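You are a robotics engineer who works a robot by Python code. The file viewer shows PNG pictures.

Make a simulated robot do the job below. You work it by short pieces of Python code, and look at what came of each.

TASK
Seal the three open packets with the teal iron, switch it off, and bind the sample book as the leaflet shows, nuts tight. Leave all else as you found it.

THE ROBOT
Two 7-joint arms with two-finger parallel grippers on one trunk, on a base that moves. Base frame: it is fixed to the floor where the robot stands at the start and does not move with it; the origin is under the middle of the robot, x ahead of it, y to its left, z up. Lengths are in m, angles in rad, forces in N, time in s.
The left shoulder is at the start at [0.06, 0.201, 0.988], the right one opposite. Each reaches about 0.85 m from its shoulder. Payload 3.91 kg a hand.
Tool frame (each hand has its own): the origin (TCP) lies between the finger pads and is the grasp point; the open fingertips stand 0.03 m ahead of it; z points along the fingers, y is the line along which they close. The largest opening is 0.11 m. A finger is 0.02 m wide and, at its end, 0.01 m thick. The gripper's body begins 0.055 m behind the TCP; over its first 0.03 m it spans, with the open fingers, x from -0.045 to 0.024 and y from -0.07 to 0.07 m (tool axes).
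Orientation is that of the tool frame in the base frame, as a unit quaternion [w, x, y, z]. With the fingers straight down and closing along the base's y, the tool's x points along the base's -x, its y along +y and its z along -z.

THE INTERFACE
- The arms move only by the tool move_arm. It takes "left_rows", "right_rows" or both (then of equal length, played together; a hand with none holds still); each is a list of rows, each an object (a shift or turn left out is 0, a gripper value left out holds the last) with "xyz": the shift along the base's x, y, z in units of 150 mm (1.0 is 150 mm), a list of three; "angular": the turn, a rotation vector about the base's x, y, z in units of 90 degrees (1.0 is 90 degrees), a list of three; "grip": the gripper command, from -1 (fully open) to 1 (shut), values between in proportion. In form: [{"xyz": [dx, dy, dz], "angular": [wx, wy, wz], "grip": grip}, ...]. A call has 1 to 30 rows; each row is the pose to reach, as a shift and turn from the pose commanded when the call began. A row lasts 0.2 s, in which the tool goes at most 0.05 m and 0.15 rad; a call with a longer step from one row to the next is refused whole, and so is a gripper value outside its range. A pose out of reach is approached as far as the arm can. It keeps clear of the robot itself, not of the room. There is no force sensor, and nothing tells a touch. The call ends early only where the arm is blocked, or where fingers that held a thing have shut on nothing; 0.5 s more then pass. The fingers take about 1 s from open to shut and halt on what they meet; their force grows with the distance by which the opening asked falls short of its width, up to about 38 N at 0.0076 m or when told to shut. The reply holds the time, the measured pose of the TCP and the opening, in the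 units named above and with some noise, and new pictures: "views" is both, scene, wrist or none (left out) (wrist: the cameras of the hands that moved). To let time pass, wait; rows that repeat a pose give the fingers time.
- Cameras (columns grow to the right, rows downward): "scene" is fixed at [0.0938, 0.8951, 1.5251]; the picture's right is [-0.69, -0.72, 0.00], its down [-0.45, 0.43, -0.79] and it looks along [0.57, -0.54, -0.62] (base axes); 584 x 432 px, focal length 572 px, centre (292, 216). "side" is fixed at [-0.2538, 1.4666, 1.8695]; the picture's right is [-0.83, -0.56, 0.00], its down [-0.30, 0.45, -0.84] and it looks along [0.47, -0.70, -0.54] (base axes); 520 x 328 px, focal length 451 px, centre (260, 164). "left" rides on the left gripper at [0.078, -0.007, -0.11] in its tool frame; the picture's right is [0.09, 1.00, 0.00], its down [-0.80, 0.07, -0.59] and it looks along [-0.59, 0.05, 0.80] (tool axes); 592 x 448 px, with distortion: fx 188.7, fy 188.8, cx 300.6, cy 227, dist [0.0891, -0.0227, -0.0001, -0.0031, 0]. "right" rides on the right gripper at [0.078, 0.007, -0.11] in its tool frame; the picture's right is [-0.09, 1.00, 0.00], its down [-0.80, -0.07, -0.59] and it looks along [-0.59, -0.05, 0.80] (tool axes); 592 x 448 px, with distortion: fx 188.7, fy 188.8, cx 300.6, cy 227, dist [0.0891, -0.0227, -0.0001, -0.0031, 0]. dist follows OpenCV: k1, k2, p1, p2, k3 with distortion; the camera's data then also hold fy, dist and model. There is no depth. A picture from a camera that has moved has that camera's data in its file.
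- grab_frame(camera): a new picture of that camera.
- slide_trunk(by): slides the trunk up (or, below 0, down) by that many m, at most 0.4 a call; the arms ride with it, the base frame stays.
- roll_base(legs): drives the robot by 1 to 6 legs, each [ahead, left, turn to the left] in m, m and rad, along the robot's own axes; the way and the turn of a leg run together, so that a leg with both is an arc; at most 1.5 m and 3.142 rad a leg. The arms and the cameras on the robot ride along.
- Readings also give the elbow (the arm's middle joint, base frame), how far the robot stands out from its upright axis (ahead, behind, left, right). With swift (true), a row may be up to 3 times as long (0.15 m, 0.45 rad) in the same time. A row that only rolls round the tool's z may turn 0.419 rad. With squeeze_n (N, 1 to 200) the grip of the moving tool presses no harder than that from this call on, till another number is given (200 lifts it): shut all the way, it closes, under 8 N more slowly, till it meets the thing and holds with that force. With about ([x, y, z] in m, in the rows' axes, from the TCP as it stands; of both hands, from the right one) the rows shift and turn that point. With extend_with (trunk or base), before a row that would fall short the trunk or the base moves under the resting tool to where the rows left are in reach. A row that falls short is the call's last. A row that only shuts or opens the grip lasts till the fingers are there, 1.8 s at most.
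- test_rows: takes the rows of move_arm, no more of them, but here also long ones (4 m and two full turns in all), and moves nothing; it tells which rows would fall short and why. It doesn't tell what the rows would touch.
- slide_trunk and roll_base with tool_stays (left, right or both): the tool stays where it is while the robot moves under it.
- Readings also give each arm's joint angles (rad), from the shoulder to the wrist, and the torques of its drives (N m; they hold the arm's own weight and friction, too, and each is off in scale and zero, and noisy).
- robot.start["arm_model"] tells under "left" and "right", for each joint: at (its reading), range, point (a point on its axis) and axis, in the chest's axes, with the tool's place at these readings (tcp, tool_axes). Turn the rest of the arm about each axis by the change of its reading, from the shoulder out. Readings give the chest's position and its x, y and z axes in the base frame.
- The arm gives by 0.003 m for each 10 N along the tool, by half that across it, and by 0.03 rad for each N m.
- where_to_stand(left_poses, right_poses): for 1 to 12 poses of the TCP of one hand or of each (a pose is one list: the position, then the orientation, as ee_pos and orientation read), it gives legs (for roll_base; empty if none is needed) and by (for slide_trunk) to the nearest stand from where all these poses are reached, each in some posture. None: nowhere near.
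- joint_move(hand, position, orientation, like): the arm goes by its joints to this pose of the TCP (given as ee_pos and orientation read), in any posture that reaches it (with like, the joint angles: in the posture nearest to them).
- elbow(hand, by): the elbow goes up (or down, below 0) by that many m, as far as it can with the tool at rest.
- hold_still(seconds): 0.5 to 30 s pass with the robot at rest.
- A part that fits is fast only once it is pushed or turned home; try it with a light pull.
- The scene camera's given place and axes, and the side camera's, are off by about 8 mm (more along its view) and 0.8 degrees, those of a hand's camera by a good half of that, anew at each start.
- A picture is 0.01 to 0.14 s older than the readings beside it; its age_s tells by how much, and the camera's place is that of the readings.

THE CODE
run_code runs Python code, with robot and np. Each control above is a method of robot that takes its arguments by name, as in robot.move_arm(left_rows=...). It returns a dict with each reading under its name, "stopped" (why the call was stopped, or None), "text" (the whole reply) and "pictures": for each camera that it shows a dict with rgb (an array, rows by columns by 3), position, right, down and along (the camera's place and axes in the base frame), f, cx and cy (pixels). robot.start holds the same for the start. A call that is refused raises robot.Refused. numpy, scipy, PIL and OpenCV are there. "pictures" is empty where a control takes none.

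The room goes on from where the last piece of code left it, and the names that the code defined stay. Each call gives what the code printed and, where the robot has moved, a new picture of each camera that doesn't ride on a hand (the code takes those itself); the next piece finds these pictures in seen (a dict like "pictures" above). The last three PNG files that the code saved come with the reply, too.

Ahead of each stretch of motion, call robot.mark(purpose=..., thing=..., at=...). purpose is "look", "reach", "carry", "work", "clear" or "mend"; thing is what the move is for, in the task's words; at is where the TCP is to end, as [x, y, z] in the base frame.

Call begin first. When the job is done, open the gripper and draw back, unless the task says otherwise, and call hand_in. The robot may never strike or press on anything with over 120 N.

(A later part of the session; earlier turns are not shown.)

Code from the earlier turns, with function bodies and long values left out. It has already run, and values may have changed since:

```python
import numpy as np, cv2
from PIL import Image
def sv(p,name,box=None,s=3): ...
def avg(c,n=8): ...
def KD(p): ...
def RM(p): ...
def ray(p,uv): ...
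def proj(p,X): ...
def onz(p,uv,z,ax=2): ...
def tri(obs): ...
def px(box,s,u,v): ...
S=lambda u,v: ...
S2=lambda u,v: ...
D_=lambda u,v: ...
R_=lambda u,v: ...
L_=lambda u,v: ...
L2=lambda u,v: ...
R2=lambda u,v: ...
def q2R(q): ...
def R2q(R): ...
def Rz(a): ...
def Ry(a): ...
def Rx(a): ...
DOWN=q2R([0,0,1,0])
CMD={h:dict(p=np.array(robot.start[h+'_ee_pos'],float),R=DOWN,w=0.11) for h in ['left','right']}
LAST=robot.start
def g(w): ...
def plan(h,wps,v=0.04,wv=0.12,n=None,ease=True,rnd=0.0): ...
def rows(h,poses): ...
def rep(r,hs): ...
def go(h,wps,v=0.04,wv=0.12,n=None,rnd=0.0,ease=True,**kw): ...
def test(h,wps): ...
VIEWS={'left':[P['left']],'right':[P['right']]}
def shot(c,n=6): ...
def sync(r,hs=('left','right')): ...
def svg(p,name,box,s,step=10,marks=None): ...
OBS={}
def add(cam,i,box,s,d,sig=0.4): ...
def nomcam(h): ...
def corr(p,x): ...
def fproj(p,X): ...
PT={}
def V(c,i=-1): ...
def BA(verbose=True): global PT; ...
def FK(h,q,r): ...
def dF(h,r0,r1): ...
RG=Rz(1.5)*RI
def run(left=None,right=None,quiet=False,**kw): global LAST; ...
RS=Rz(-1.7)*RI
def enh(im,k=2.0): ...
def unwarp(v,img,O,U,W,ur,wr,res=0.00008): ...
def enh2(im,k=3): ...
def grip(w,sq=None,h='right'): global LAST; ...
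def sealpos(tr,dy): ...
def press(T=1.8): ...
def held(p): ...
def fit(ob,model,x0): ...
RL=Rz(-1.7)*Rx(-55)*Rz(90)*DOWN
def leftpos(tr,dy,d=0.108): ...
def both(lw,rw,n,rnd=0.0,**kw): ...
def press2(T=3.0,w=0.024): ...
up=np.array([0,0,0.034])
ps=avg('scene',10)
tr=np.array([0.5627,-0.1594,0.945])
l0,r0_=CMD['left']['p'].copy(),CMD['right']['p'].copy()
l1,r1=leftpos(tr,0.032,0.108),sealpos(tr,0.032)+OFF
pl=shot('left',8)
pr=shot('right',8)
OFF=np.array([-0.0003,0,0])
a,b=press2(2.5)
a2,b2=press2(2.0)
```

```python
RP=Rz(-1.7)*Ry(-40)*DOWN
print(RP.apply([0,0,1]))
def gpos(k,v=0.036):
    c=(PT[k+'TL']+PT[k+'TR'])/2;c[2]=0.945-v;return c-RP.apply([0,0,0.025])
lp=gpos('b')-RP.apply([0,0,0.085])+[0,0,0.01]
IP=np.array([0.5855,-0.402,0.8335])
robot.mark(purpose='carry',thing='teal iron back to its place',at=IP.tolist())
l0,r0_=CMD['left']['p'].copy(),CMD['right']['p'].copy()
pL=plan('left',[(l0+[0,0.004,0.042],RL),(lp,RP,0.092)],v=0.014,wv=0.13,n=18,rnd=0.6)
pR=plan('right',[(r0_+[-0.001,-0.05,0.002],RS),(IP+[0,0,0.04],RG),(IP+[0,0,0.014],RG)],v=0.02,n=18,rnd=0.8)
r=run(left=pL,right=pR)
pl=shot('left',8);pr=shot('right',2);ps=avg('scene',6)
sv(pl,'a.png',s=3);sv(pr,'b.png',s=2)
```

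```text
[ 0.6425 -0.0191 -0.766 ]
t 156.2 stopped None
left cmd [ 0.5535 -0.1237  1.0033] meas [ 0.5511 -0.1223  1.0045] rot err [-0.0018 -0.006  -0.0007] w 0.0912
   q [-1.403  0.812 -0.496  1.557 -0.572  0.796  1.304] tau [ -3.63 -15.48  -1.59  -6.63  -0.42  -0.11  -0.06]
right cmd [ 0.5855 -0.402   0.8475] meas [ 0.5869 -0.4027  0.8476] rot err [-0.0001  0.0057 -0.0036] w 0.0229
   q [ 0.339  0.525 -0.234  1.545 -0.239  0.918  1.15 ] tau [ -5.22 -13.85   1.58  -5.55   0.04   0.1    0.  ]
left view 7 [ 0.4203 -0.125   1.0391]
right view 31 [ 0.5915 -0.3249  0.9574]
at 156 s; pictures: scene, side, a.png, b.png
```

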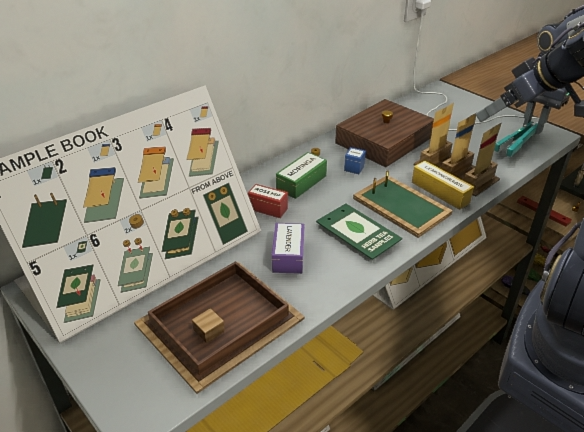

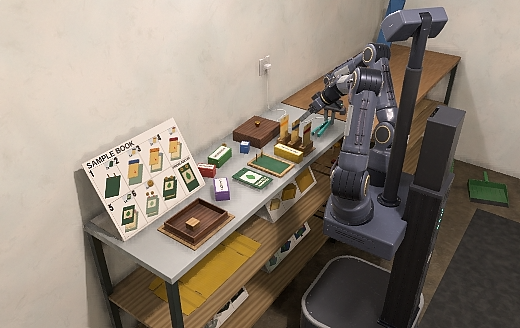

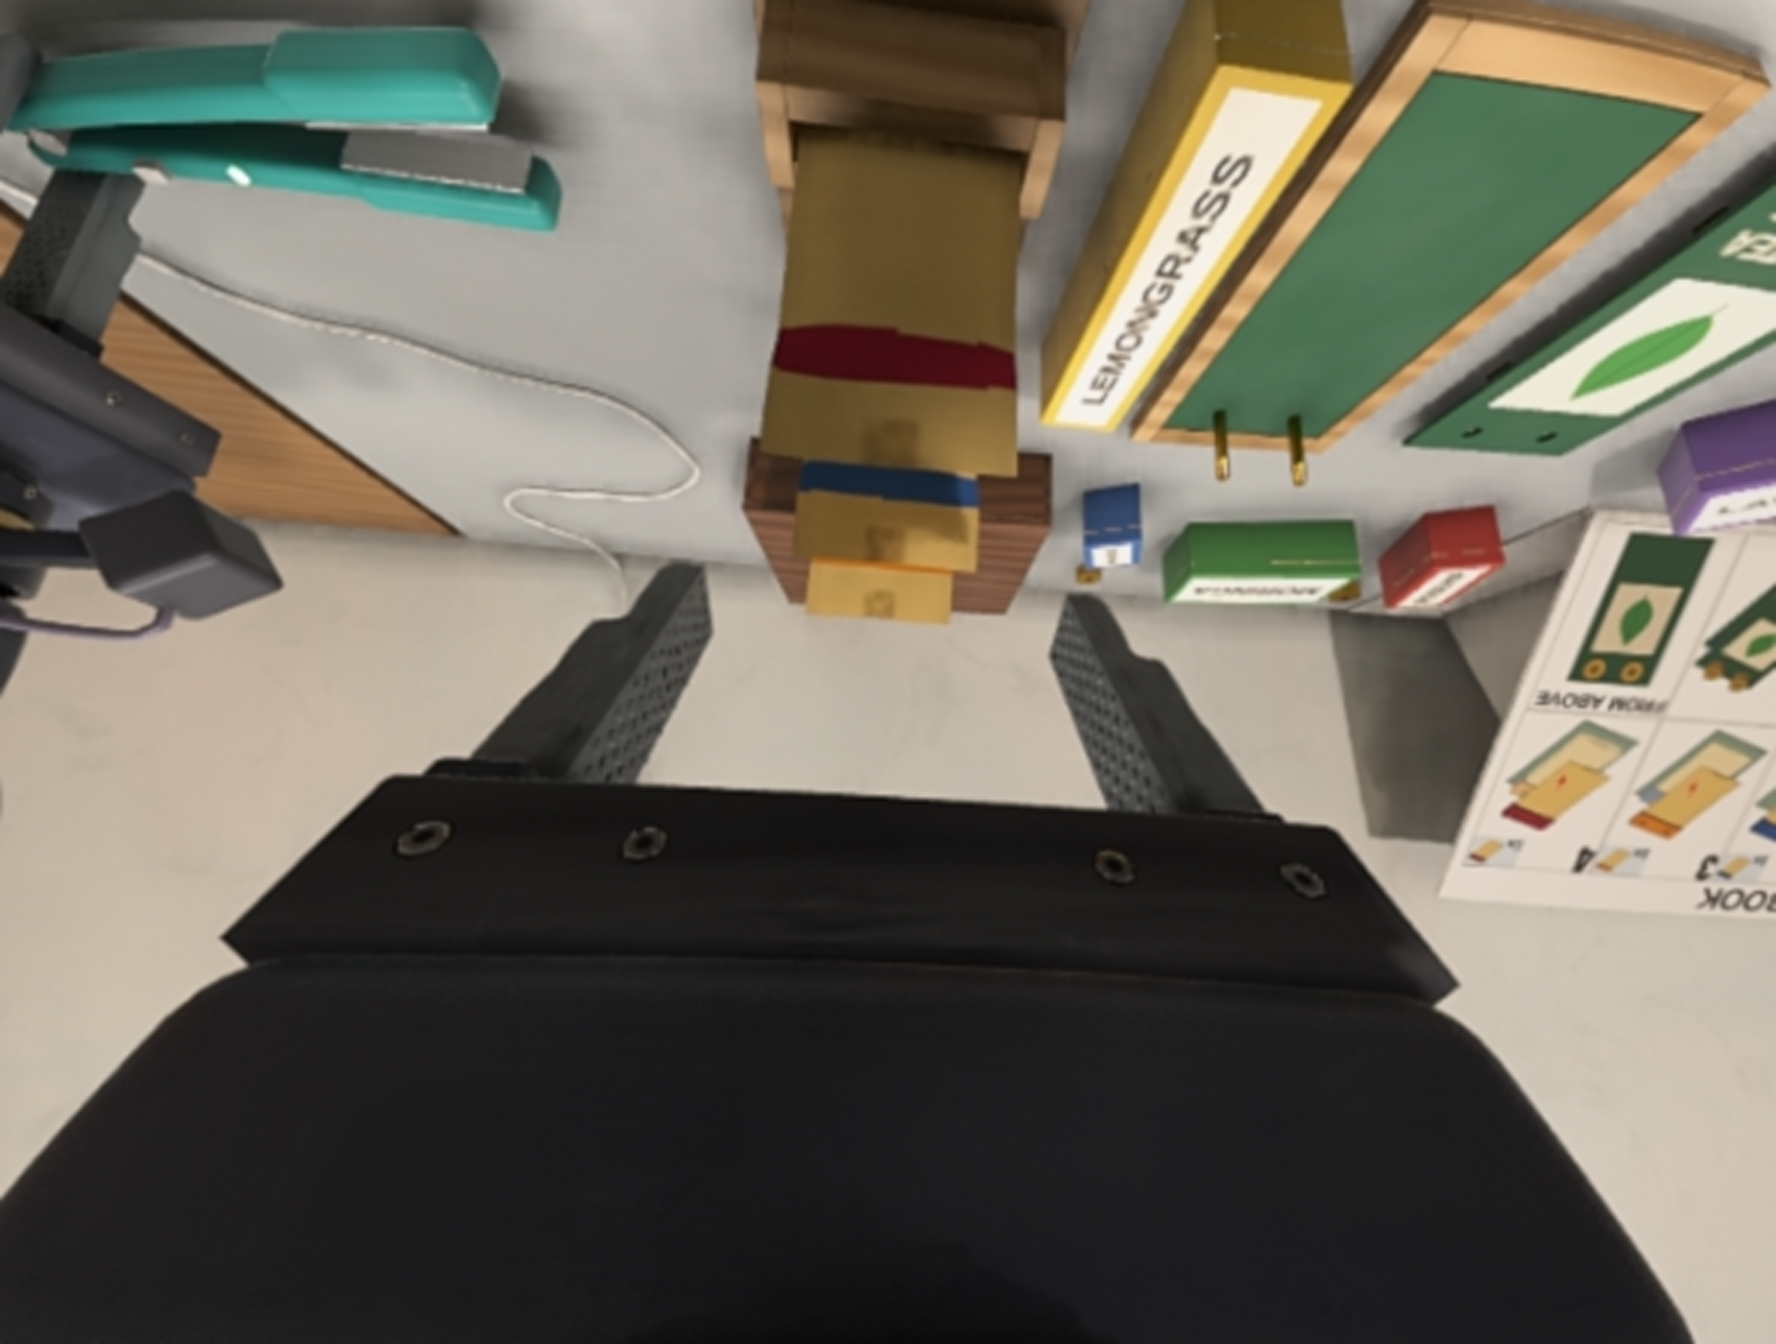

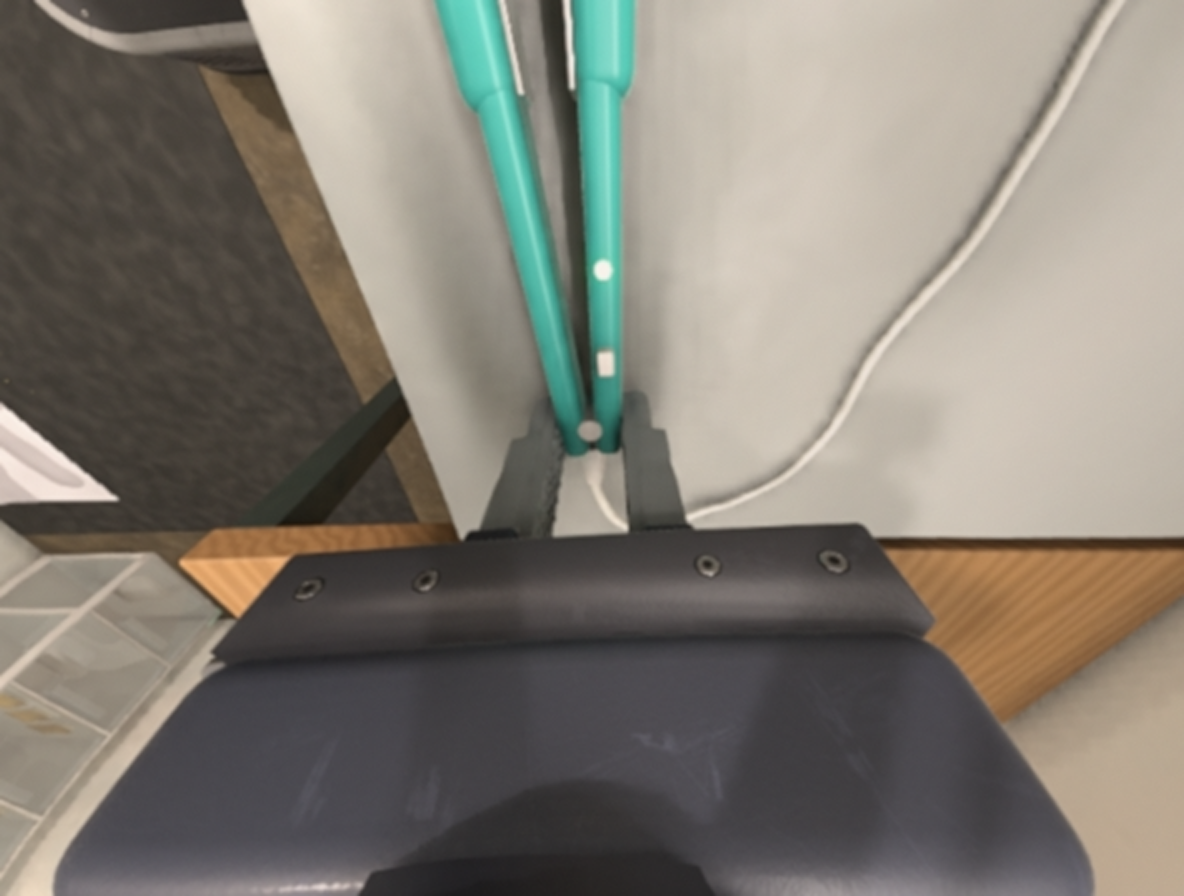

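```python
a=avg('scene',3);sv(a,'a.png',None,2)
b=avg('right',3);sv(b,'b.png',None,2)
c=avg('left',3);sv(c,'c.png',None,2)
print(LAST['text'])
```

```text
time: 156.2
left_ee_pos: [0.5511, -0.1223, 1.0045]
left_orientation: [0.345, 0.014, 0.939, -0.006]
left_gripper_width: 0.0912
left_joint angles: [-1.403, 0.812, -0.496, 1.557, -0.572, 0.796, 1.304]
left_joint torques: [-3.63, -15.48, -1.59, -6.63, -0.42, -0.11, -0.06]
left_elbow: [0.2406, 0.1048, 1.2907]
right_ee_pos: [0.5869, -0.4027, 0.8476]
right_orientation: [-0.002, 0.699, 0.715, -0.002]
right_gripper_width: 0.0229
right_joint angles: [0.339, 0.525, -0.234, 1.545, -0.239, 0.918, 1.15]
right_joint torques: [-5.22, -13.85, 1.58, -5.55, 0.04, 0.1, 0.0]
right_elbow: [0.3593, -0.3008, 1.2457]
left joints allow a turn about the tool's z of: [4.538, -1.222]
right joints allow a turn about the tool's z of: [2.269, -4.538]
trunk travel left (down, up): [-0.432, 0.158]
robot x, y, heading: [0.1383, 0.0493, 0.008]
stands out: [0.505, 0.287, 0.287, 0.504]
chest position: [0.1387, 0.0488, 0.9879]
chest axes: [[1.0, 0.0037, -0.0016], [-0.0037, 1.0, 0.0016], [0.0016, -0.0016, 1.0]]
at 156 s; pictures: a.png, b.png, c.png
```

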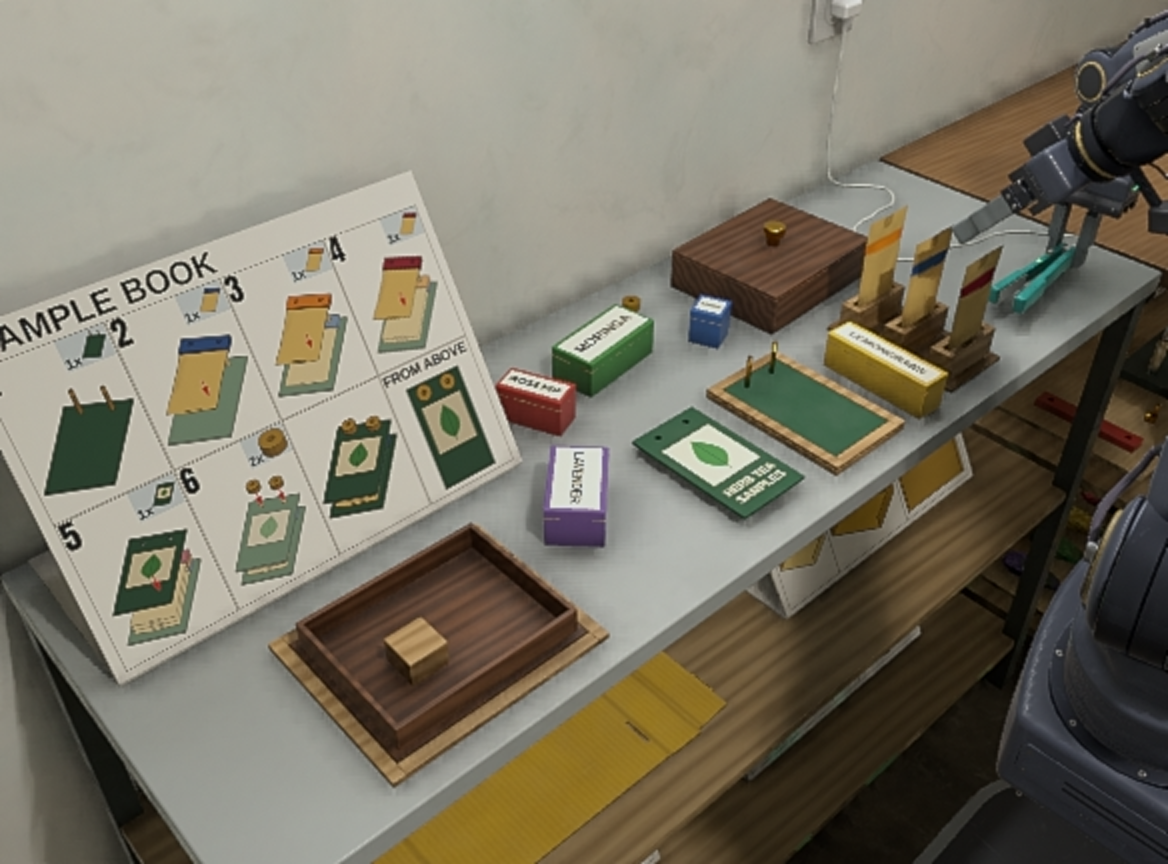

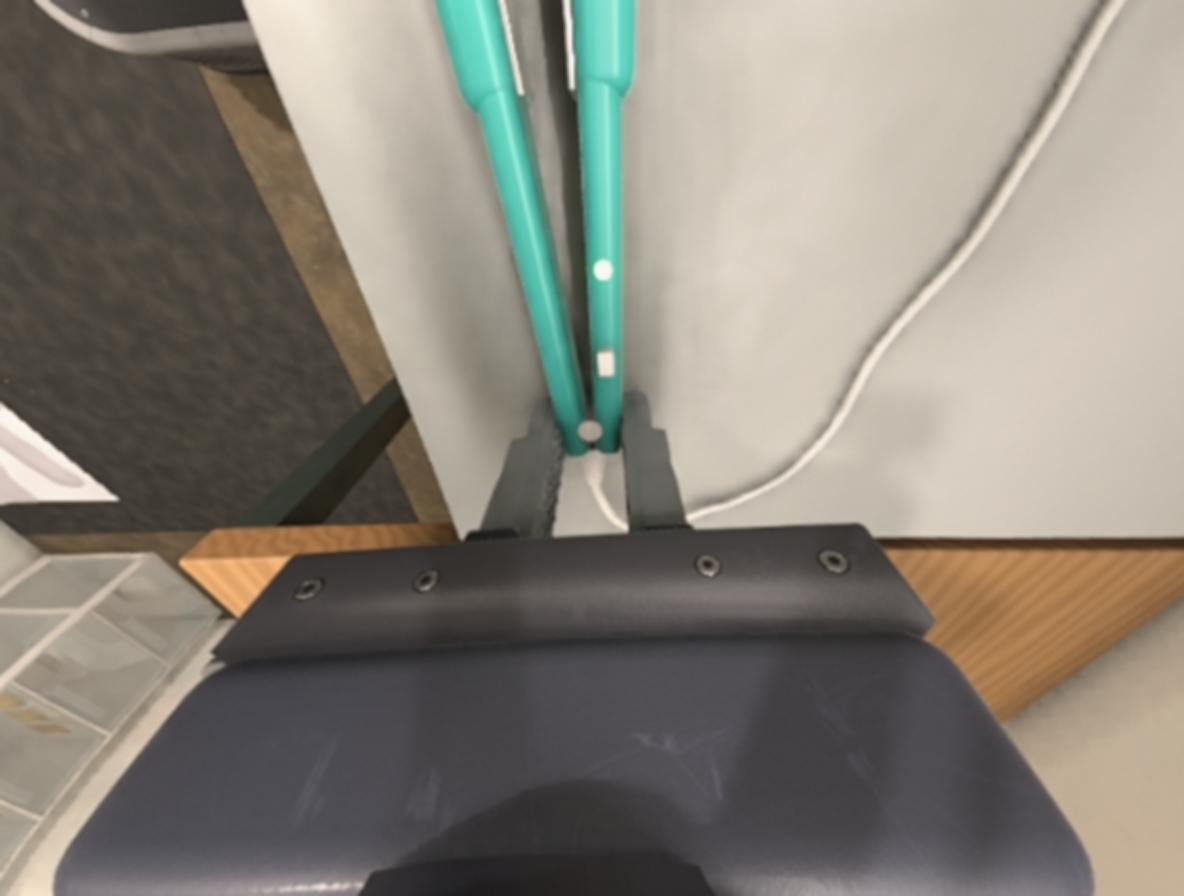

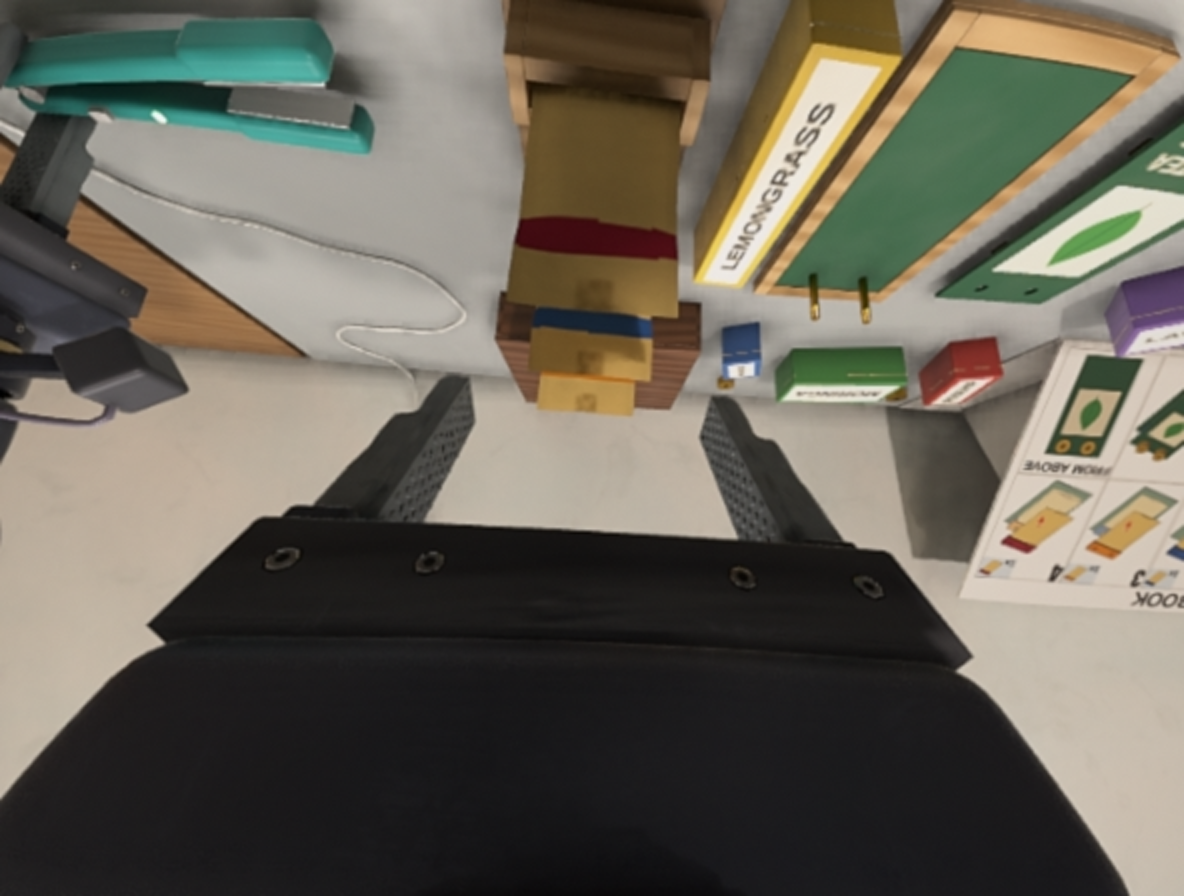

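```python
robot.mark(purpose='carry',thing='teal iron',at=[0.5855,-0.402,0.833])
r0=LAST
r=go('right',[((0.5855,-0.402,0.833),RG)],n=3)
print(dF('right',r0,r))
robot.mark(purpose='clear',thing='teal iron',at=[0.590,-0.390,0.872])
grip(0.047)
robot.mark(purpose='reach',thing="teal iron's switch",at=[0.5965,-0.376,0.872])
r=go('right',[((0.5855,-0.402,0.864),RG,0.047),((0.594,-0.380,0.874),RG,0.0)],n=7,rnd=0.2)
p=shot('right');sv(p,'a.png',(220,60,380,280),5)
print(r['right_gripper_width'])
```

```text
t 157.3 stopped None
right cmd [ 0.5855 -0.402   0.833 ] meas [ 0.5858 -0.4032  0.8339] rot err [-0.0001  0.0057 -0.0036] w 0.0229
   q [ 0.347  0.548 -0.236  1.555 -0.237  0.883  1.148] tau [ -5.19 -14.37   1.37  -5.07   0.09   0.15   0.  ]
[-1.5907  0.5335  1.4092]
  grip 0.047 None -> 0.0472 t 158.0
t 159.8 stopped None
right cmd [ 0.594 -0.38   0.874] meas [ 0.5955 -0.3805  0.8738] rot err [-0.0043  0.0042 -0.0036] w 0.0001
   q [ 0.264  0.483 -0.237  1.546 -0.251  0.976  1.213] tau [ -4.1  -11.98   1.55  -5.64   0.09  -0.08  -0.04]
right view 32 [ 0.6002 -0.302   0.9854]
0.0001
at 160 s; pictures: scene, side, a.png
```

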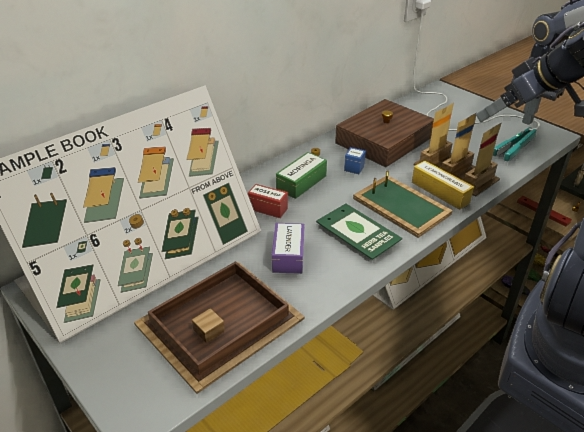

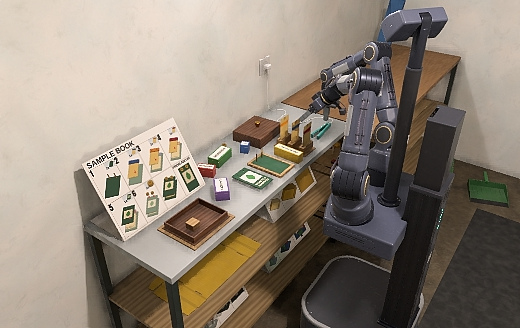

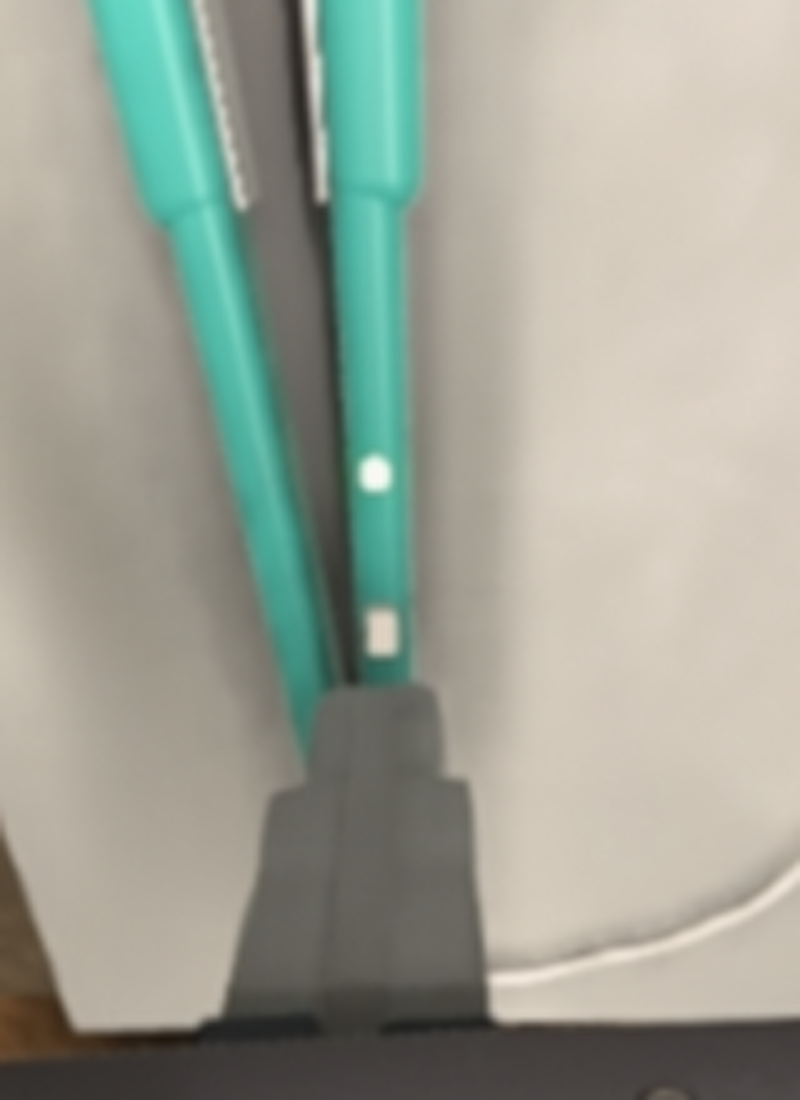

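```python
v=V('right')
B=(220,60,380,280)
kn=onz(v,px(B,5,382,632),0.8288);ld=onz(v,px(B,5,375,472),0.825)
print(kn,ld,np.linalg.norm((kn-ld)[:2]))
print(onz(v,px(B,5,382,608),0.8288),onz(v,px(B,5,382,655),0.8288))
```

```text
[ 0.5948 -0.3705  0.8288] [ 0.5956 -0.3446  0.825 ] 0.025971136492063087
[ 0.5951 -0.3661  0.8288] [ 0.5944 -0.375   0.8288]
at 160 s; pictures: none, as the robot has not moved
```

```python
robot.mark(purpose='reach',thing="teal iron's switch",at=[0.5967,-0.3765,0.8505])
r0=go('right',[((0.5967,-0.3765,0.858),RG)],n=3)
robot.mark(purpose='work',thing="teal iron's switch",at=[0.5967,-0.3665,0.8505])
r=go('right',[((0.5967,-0.3765,0.8505),RG)],n=2)
print(dF('right',r0,r))
p=avg('right',3);i1=svg(p,None,(260,100,340,220),6)
r=go('right',[((0.5967,-0.3665,0.8505),RG)],n=4)
print(dF('right',r0,r))
p=avg('right',3);i2=svg(p,None,(260,100,340,220),6)
Image.fromarray(np.hstack([i1,i2])).save('a.png')
```

```text
t 160.8 stopped None
right cmd [ 0.5967 -0.3765  0.858 ] meas [ 0.5992 -0.3761  0.8574] rot err [-0.0043  0.0042 -0.0036] w 0.0001
   q [ 0.265  0.518 -0.239  1.553 -0.25   0.937  1.222] tau [ -4.97 -12.93   1.78  -5.42   0.07   0.05   0.05]
t 161.4 stopped None
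right cmd [ 0.5967 -0.3765  0.8505] meas [ 0.5991 -0.3754  0.8553] rot err [-0.0071 -0.0015 -0.0036] w 0.0001
   q [ 0.267  0.524 -0.239  1.555 -0.248  0.925  1.22 ] tau [-2.85 -7.76  1.24 -2.49  0.27 -0.01 -0.02]
[  0.2886  -0.2916 -12.5496]
t 162.5 stopped None
right cmd [ 0.5967 -0.3665  0.8505] meas [ 0.5981 -0.3698  0.8555] rot err [-0.0084 -0.0029 -0.0036] w 0.0001
   q [ 0.248  0.518 -0.243  1.574 -0.255  0.916  1.244] tau [-4.8  -7.14  1.9  -1.77  0.55  0.27  0.06]
[  0.2589   3.152  -12.4913]
at 163 s; pictures: scene, side, a.png
```

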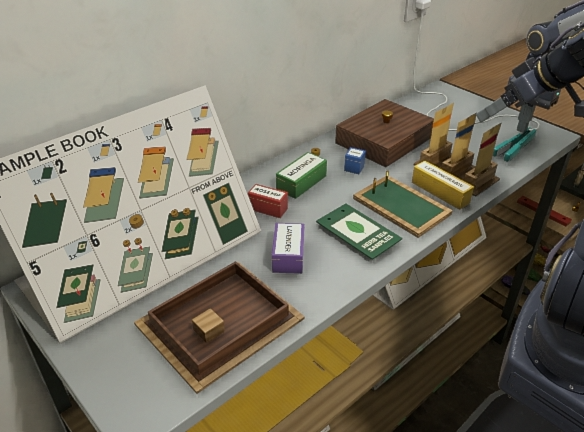

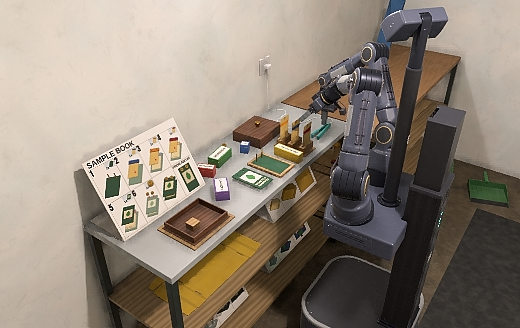

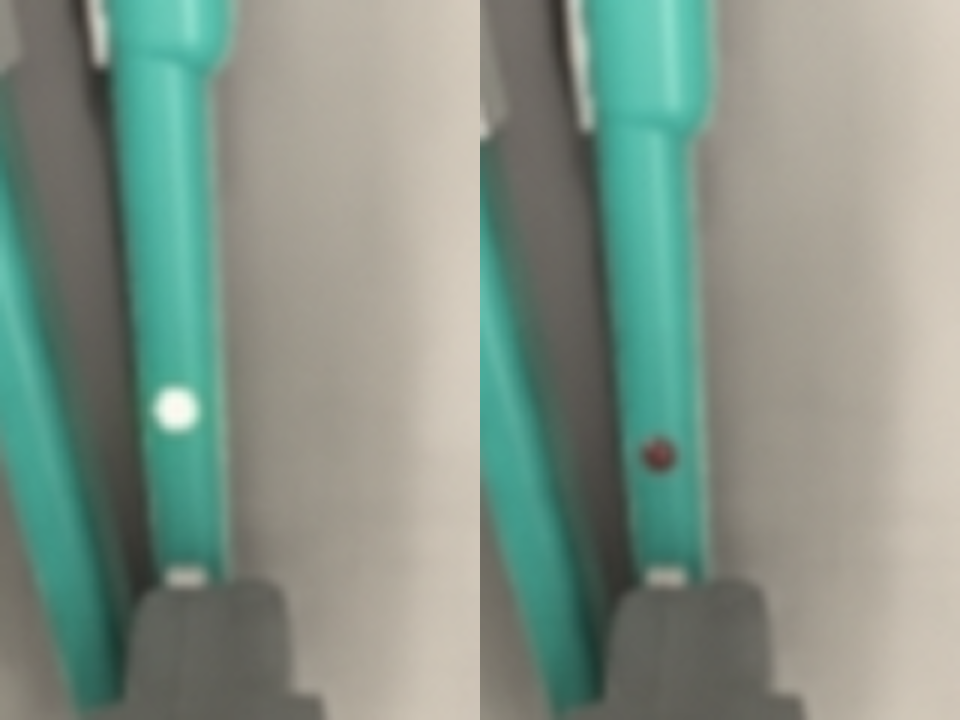

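```python
v=V('left',7)
names=['pRb','pLb','pRt','pLt','hR','hL','rTL','rTR','bTL','bTR','oTL','oTR','gNR','gNL','gFL','gFR','cFR','lNL','lFL','lFR','lNR','bNL','bNR','bFL','wFR','wFL','wNR','sNL','sNR','mNL','mNR','mFR','nut1']
M=fproj(v,np.array([PT[k] for k in names]))
svg(v,'a.png',(340,100,540,220),7,marks=M)
svg(v,'b.png',(230,0,380,220),5,marks=M)
svg(v,'c.png',(380,0,592,130),6,marks=M)
```

```text
at 163 s; pictures: a.png, b.png, c.png
```

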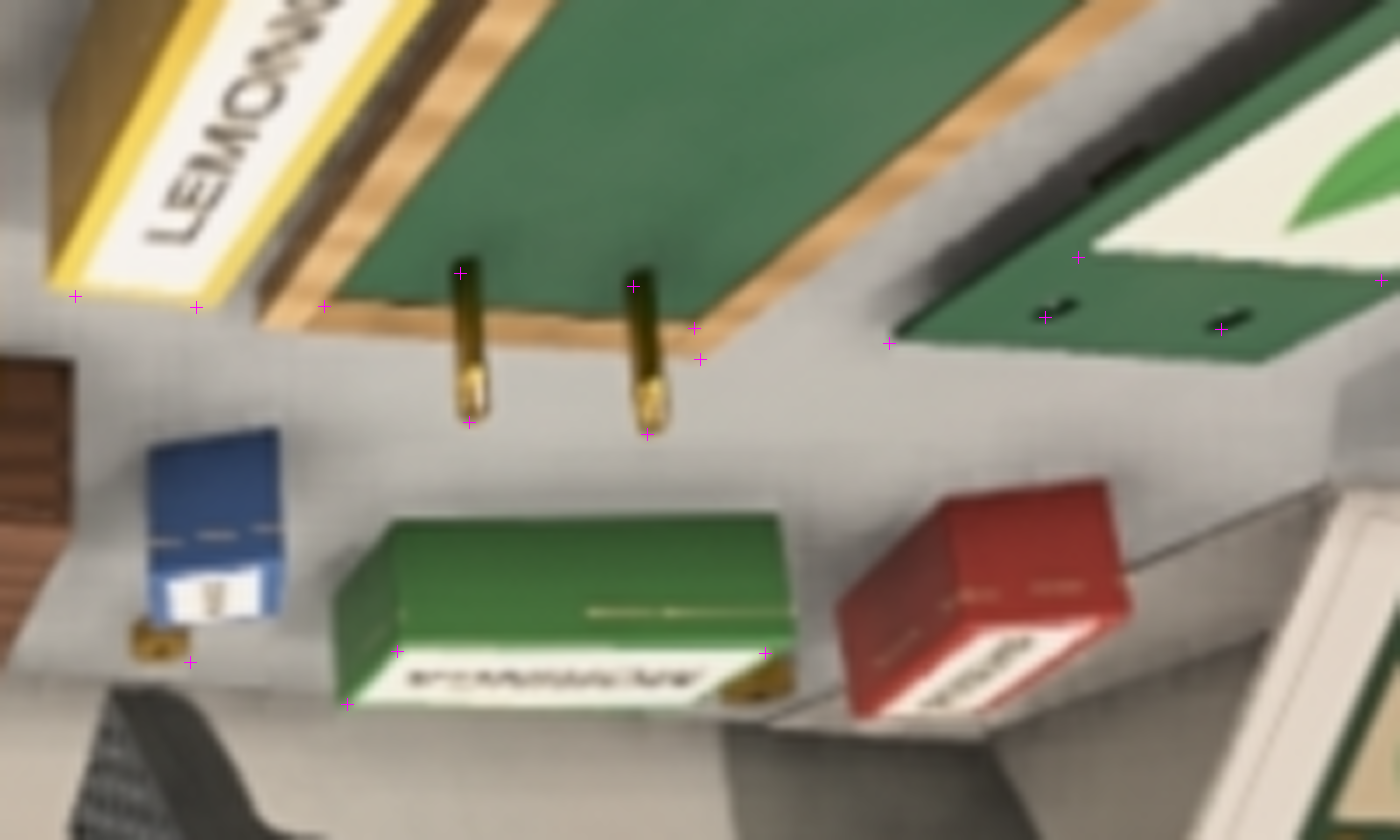

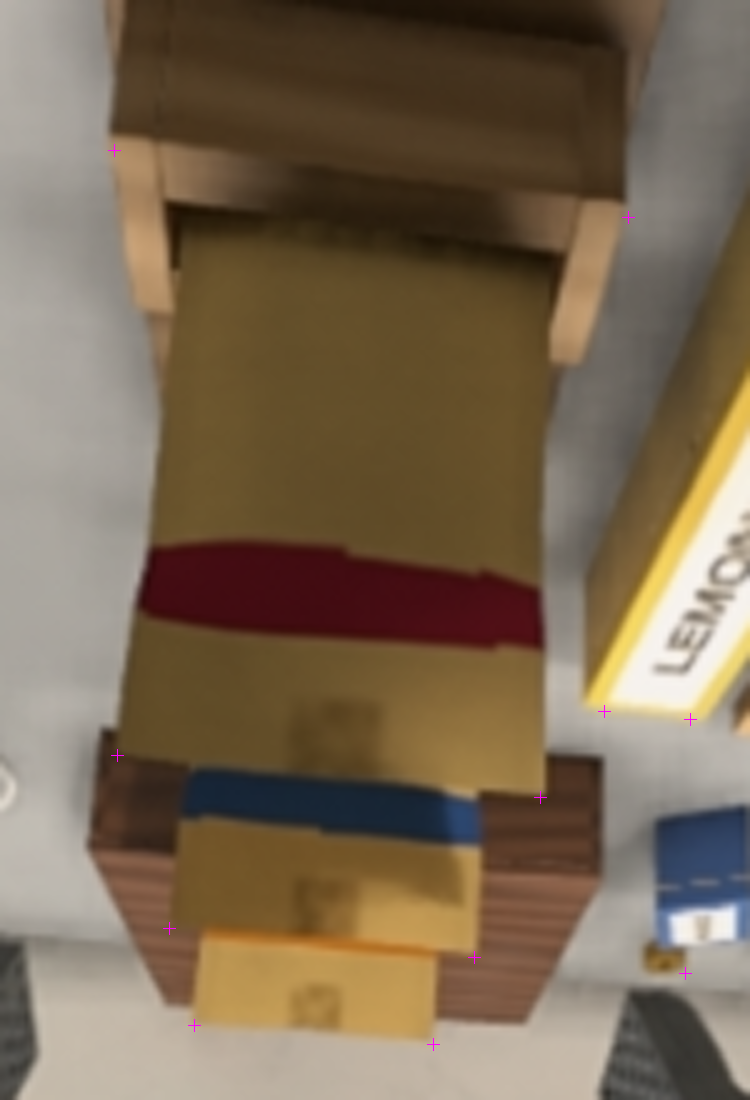

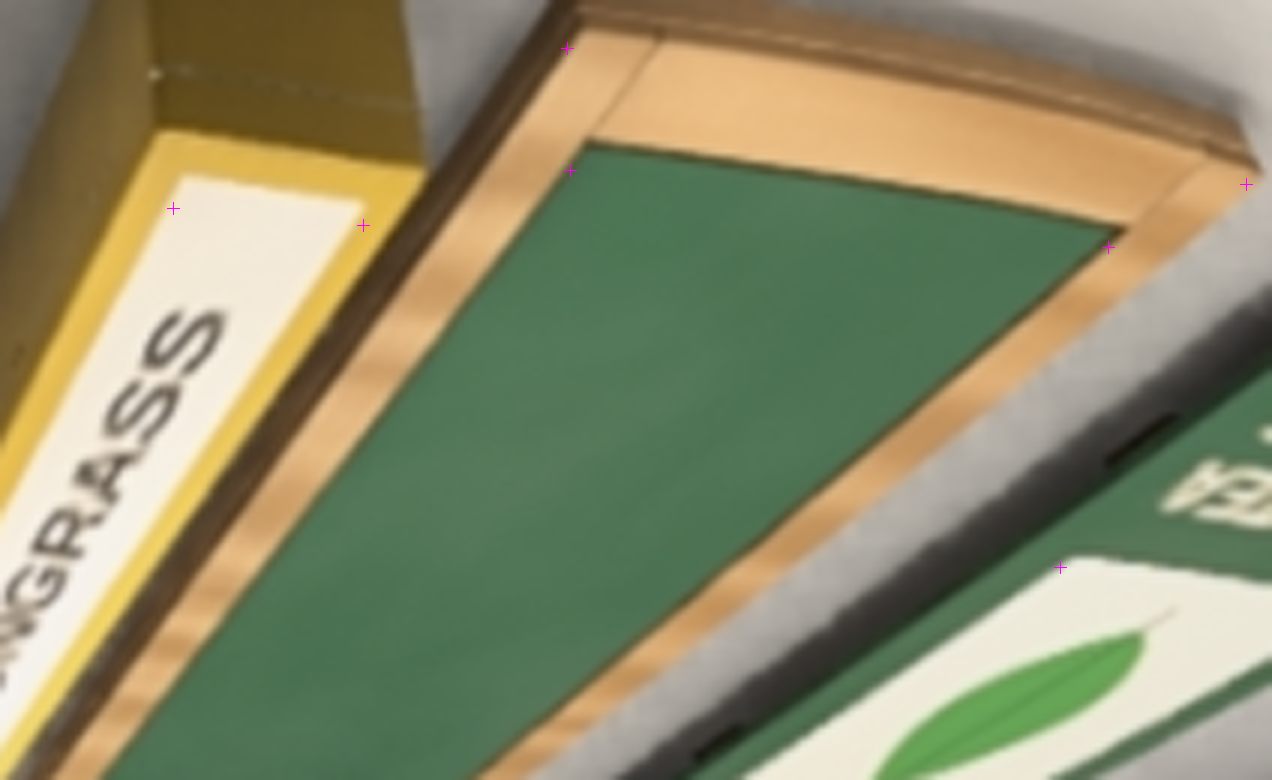

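```python
A=(340,100,540,220);Bb=(230,0,380,220);C=(380,0,592,130)
add('left',7,A,7,dict(pRb=(465,266,0.6),pLb=(639,277,0.6),pRt=(473,413,0.6),pLt=(652,425,0.6),hR=(1053,312),hL=(1228,322),cFR=(895,338),wFR=(1090,248),bFL=(712,358,0.7),lFL=(203,298,0.6),lFR=(77,287,0.6),nut1=(159,648,0.6),mNR=(400,645,0.7),mNL=(768,646,0.7),mFR=(355,700,0.7)))
add('left',7,Bb,5,dict(sNR=(111,133),sNL=(626,203)))
add('left',7,C,6,dict(lNR=(181,174),lNL=(368,205),bNR=(581,26),bNL=(1260,177),wNR=(1070,555)))
for k in ['rTL','rTR','bTL','bTR','oTL','oTR']: print(k,list(OBS[k]))
BA(['pRb','pLb','pRt','pLt','hR','hL','nut1','rTL','rTR','bTL','bTR','oTL','oTR','sNL','sNR','cFR','cNR','cNL','bNL','bNR','bFL'])
for i,p in enumerate(VIEWS['left']): print(i,np.round(p['position'],3),np.round(p['along'],2))
ims=[]
for i in range(len(VIEWS['left'])):
    v=V('left',i);c=fproj(v,(PT['bTL']+PT['bTR'])/2)[0].astype(int)
    c=np.clip(c,[80,60],[512,388])
    ims.append(svg(v,None,(c[0]-80,c[1]-60,c[0]+80,c[1]+60),3))
while len(ims)%3: ims.append(ims[0]*0)
Image.fromarray(np.vstack([np.hstack(ims[i:i+3]) for i in range(0,len(ims),3)])).save('a.png')
```

```text
rTL [('scene', 0), ('side', 0), ('right', 0), ('right', 1), ('left', 0), ('left', 1)]
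rTR [('scene', 0), ('right', 1), ('left', 1), ('right', 13)]
bTL [('scene', 0), ('side', 0), ('right', 1), ('left', 1), ('right', 14)]
bTR [('scene', 0), ('side', 0), ('left', 1), ('right', 13), ('right', 14)]
oTL [('right', 14), ('scene', 0)]
oTR [('scene', 0), ('side', 0), ('left', 1), ('right', 13), ('right', 14)]
screws,tips [ 0.0236  0.0456  0.025  -0.0661  0.0096  0.0559  0.0284]
left [-0.0068 -0.0029 -0.0017  0.0037 -0.0002  0.0065] +- [0.002  0.0014 0.0012 0.0002 0.0008 0.0009]
right [-0.0023  0.0058  0.0057  0.0047 -0.0029  0.0002] +- [0.0018 0.0015 0.0013 0.0003 0.0008 0.0009]
scene [ 0.0041 -0.0066  0.     -0.01   -0.0057 -0.0078] +- [0.0028 0.0023 0.0017 0.0028 0.0033 0.0036]
side [ 0.0018 -0.0048  0.0018 -0.0035  0.0007  0.0009] +- [0.0036 0.0036 0.0049 0.0072 0.007  0.0067]
{('left', 0): 0.24, ('left', 1): 0.3, ('left', 7): 0.27, ('right', 0): 0.43, ('right', 1): 0.3, ('right', 2): 0.15, ('right', 3): 0.16, ('right', 13): 0.41, ('right', 14): 0.26, ('scene', 0): 0.28, ('side', 0): 0.31, 'left': 0.24, 'right': 0.23}
  out ('right', 0) wc [-1.2138  1.1534]
  out ('right', 1) rTR [-1.5481 -0.3536]
  out ('right', 13) rTR [-0.3243 -1.2072]
  out ('scene', 0) lNL [0.2888 1.3463]
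pRb [0.6912 0.0468 0.8138] [0.0009 0.0007 0.0012]
pLb [0.6926 0.0869 0.8137] [0.0009 0.0008 0.0012]
pRt [0.6915 0.047  0.8515] [0.0008 0.0007 0.0012]
pLt [0.6929 0.0873 0.8515] [0.0009 0.0008 0.0012]
cFR [0.7078 0.1579 0.8138] [0.001  0.0009 0.0013]
cNR [0.557  0.1624 0.813 ] [0.0008 0.0009 0.0015]
cNL [0.5595 0.2498 0.8139] [0.0009 0.001  0.0014]
hR [0.6953 0.1816 0.8149] [0.0009 0.0009 0.0012]
hL [0.6964 0.2219 0.8149] [0.001  0.0011 0.0013]
bNL [0.5443 0.1273 0.8121] [0.0007 0.0008 0.0012]
bNR [0.5408 0.016  0.8121] [0.0006 0.0006 0.0012]
bFL [0.7189 0.1229 0.8121] [0.001  0.0009 0.0012]
nut1 [0.8995 0.0528 0.8137] [0.0019 0.0015 0.0019]
rTL [ 0.5648 -0.0903  0.9423] [0.0005 0.0005 0.0011]
rTR [ 0.5629 -0.1597  0.9423] [0.0005 0.0006 0.0012]
bTL [ 0.6249 -0.0915  0.9437] [0.0005 0.0005 0.0011]
bTR [ 0.6233 -0.1607  0.9428] [0.0005 0.0005 0.0012]
oTR [ 0.684  -0.1628  0.9434] [0.0007 0.0006 0.0012]
sNL [ 0.5531 -0.0802  0.8403] [0.0005 0.0005 0.0011]
sNR [ 0.5501 -0.1668  0.8413] [0.0005 0.0005 0.0011]
oTL [ 0.6852 -0.0936  0.9436] [0.0011 0.0006 0.0015]
0 [ 0.368 -0.009  1.153] [ 0.59  0.05 -0.8 ]
1 [0.506 0.044 1.152] [ 0.59  0.06 -0.81]
2 [0.505 0.042 1.151] [ 0.59  0.06 -0.8 ]
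3 [ 0.691 -0.013  1.084] [-0.06 -0.31 -0.95]
4 [ 0.692 -0.029  1.077] [-0.06 -0.31 -0.95]
5 [ 0.631 -0.094  1.105] [-0.06 -0.31 -0.95]
6 [ 0.572 -0.037  1.104] [-0.06 -0.32 -0.95]
7 [ 0.42  -0.125  1.039] [ 0.97  0.02 -0.23]
at 163 s; pictures: a.png
```

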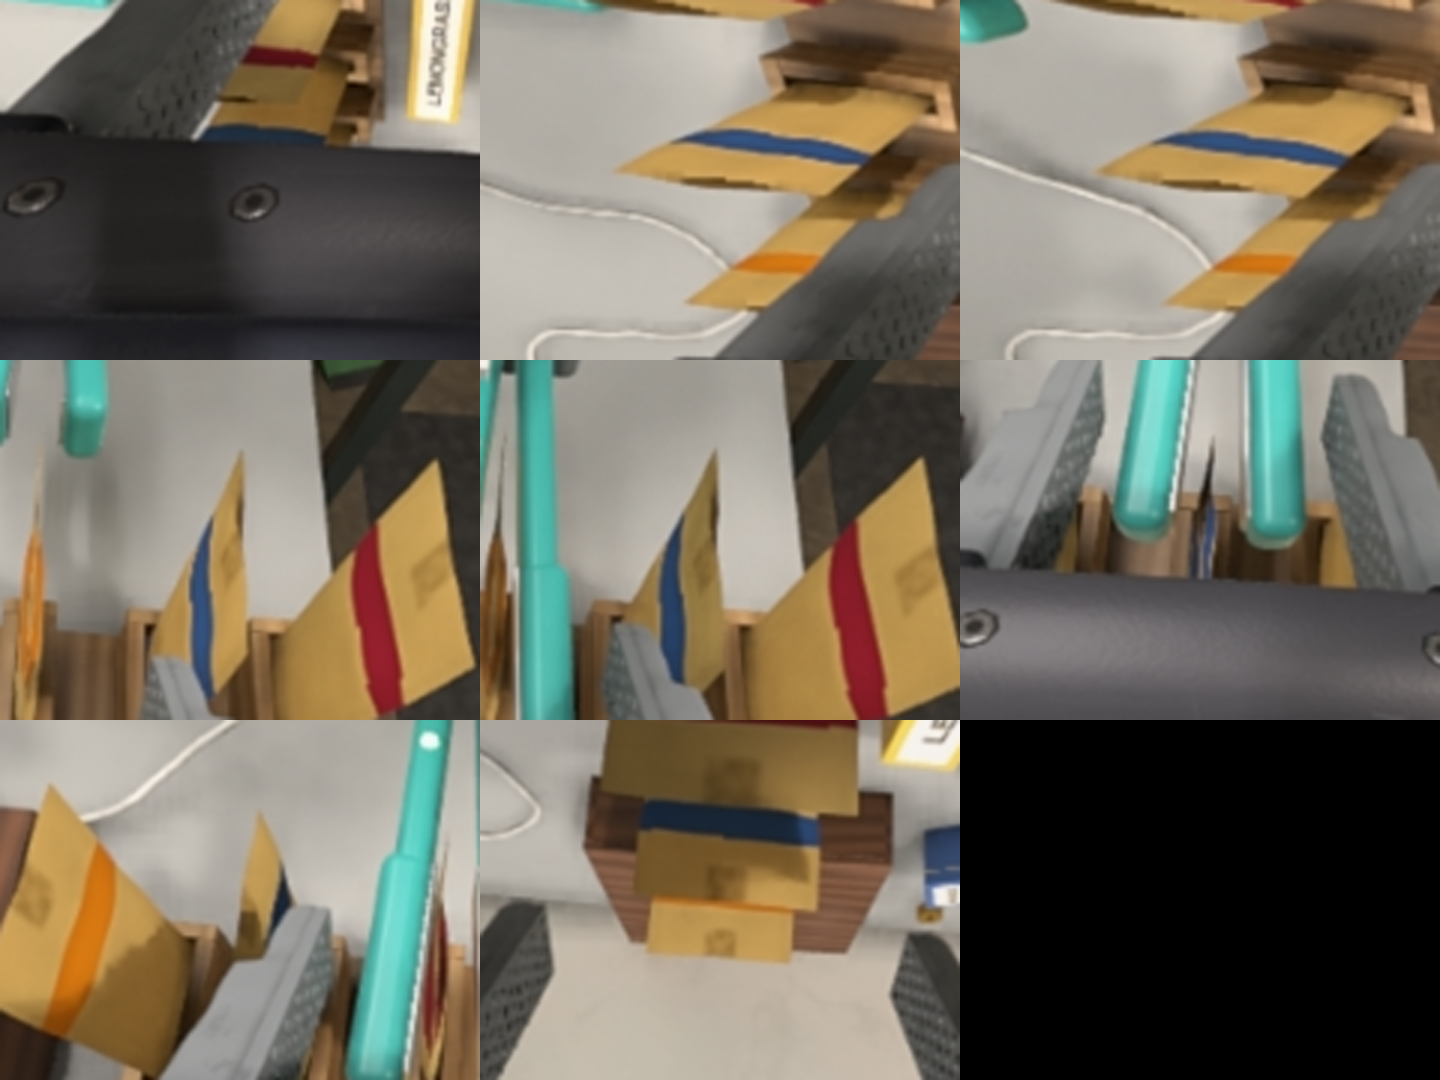

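```python
v=V('left',7)
for k,uv in dict(rTR=(117,755),rTL=(546,796),bTR=(172,922),bTL=(478,951),oTR=(193,1022),oTL=(434,1039)).items():
    print(k,onz(v,px(Bb,5,*uv),PT[k][0],0),PT[k])
print(Rz(90).as_rotvec(), DOWN.as_matrix())
RQ=Rz(-2.0)*Ry(-50)*DOWN*Rz(180)
print(RQ.as_matrix())
g0=gpos('b');print(g0)
Rm=Rz(-1.8)*Ry(-45)*DOWN*Rz(90)
test('left',[(g0,RP),(g0+[0,0,0.065],RP),((0.595,-0.02,0.985),Rz(-1.8)*Ry(-42)*DOWN*Rz(40)),((0.585,0.04,0.96),Rm),((0.578,0.07,0.89),RQ),((0.578,0.07,0.84),RQ)])
```

```text
rTR [ 0.5629 -0.1588  0.944 ] [ 0.5629 -0.1597  0.9423]
rTL [ 0.5648 -0.0893  0.9439] [ 0.5648 -0.0903  0.9423]
bTR [ 0.6233 -0.1594  0.9428] [ 0.6233 -0.1607  0.9428]
bTL [ 0.6249 -0.0904  0.9436] [ 0.6249 -0.0915  0.9437]
oTR [ 0.684  -0.1625  0.9438] [ 0.684  -0.1628  0.9434]
oTL [ 0.6852 -0.0931  0.9434] [ 0.6852 -0.0936  0.9436]
[0.     0.     1.5708] [[-1.  0.  0.]
 [ 0.  1.  0.]
 [ 0.  0. -1.]]
[[ 0.6424 -0.0349  0.7656]
 [-0.0224 -0.9994 -0.0267]
 [ 0.766   0.     -0.6428]]
[ 0.608  -0.1256  0.9282]
every row is in reach
at 163 s; pictures: scene, side
```

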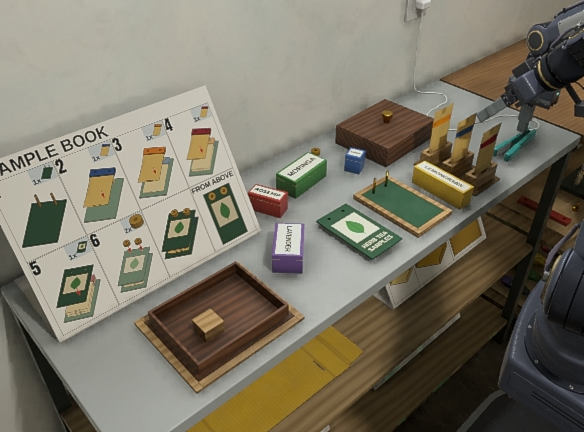

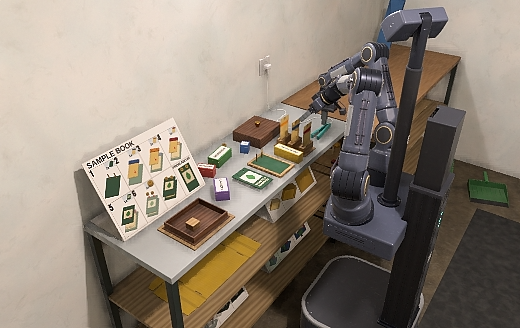

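```python
gb=np.array([0.609,-0.126,0.927])
robot.mark(purpose='reach',thing='blue packet',at=list(gb))
r=both([(gb,RP,0.092)],[((0.5967,-0.368,0.885),RG),((0.57,-0.41,0.95),RG)],n=7,rnd=0.5)
pl=shot('left');sv(pl,'a.png',(150,0,450,280),4)
pr=shot('right');sv(pr,'b.png',(220,40,400,260),5)
```

```text
t 164.3 stopped None
left cmd [ 0.609 -0.126  0.927] meas [ 0.6063 -0.1241  0.9282] rot err [-0.0006 -0.0042  0.0018] w 0.0912
   q [-1.276  0.998 -0.508  1.515 -0.588  0.604  1.332] tau [ -4.51 -19.23  -1.79  -5.85  -0.36  -0.21  -0.16]
right cmd [ 0.57 -0.41  0.95] meas [ 0.5706 -0.4088  0.9491] rot err [-0.0043  0.0014 -0.0036] w 0.0001
   q [ 0.267  0.339 -0.26   1.477 -0.243  1.173  1.122] tau [ -3.95 -11.28   1.7   -6.08   0.02   0.1    0.01]
left view 8 [ 0.4759 -0.1275  0.9603]
right view 33 [ 0.5757 -0.3306  1.0602]
at 164 s; pictures: scene, side, a.png, b.png
```

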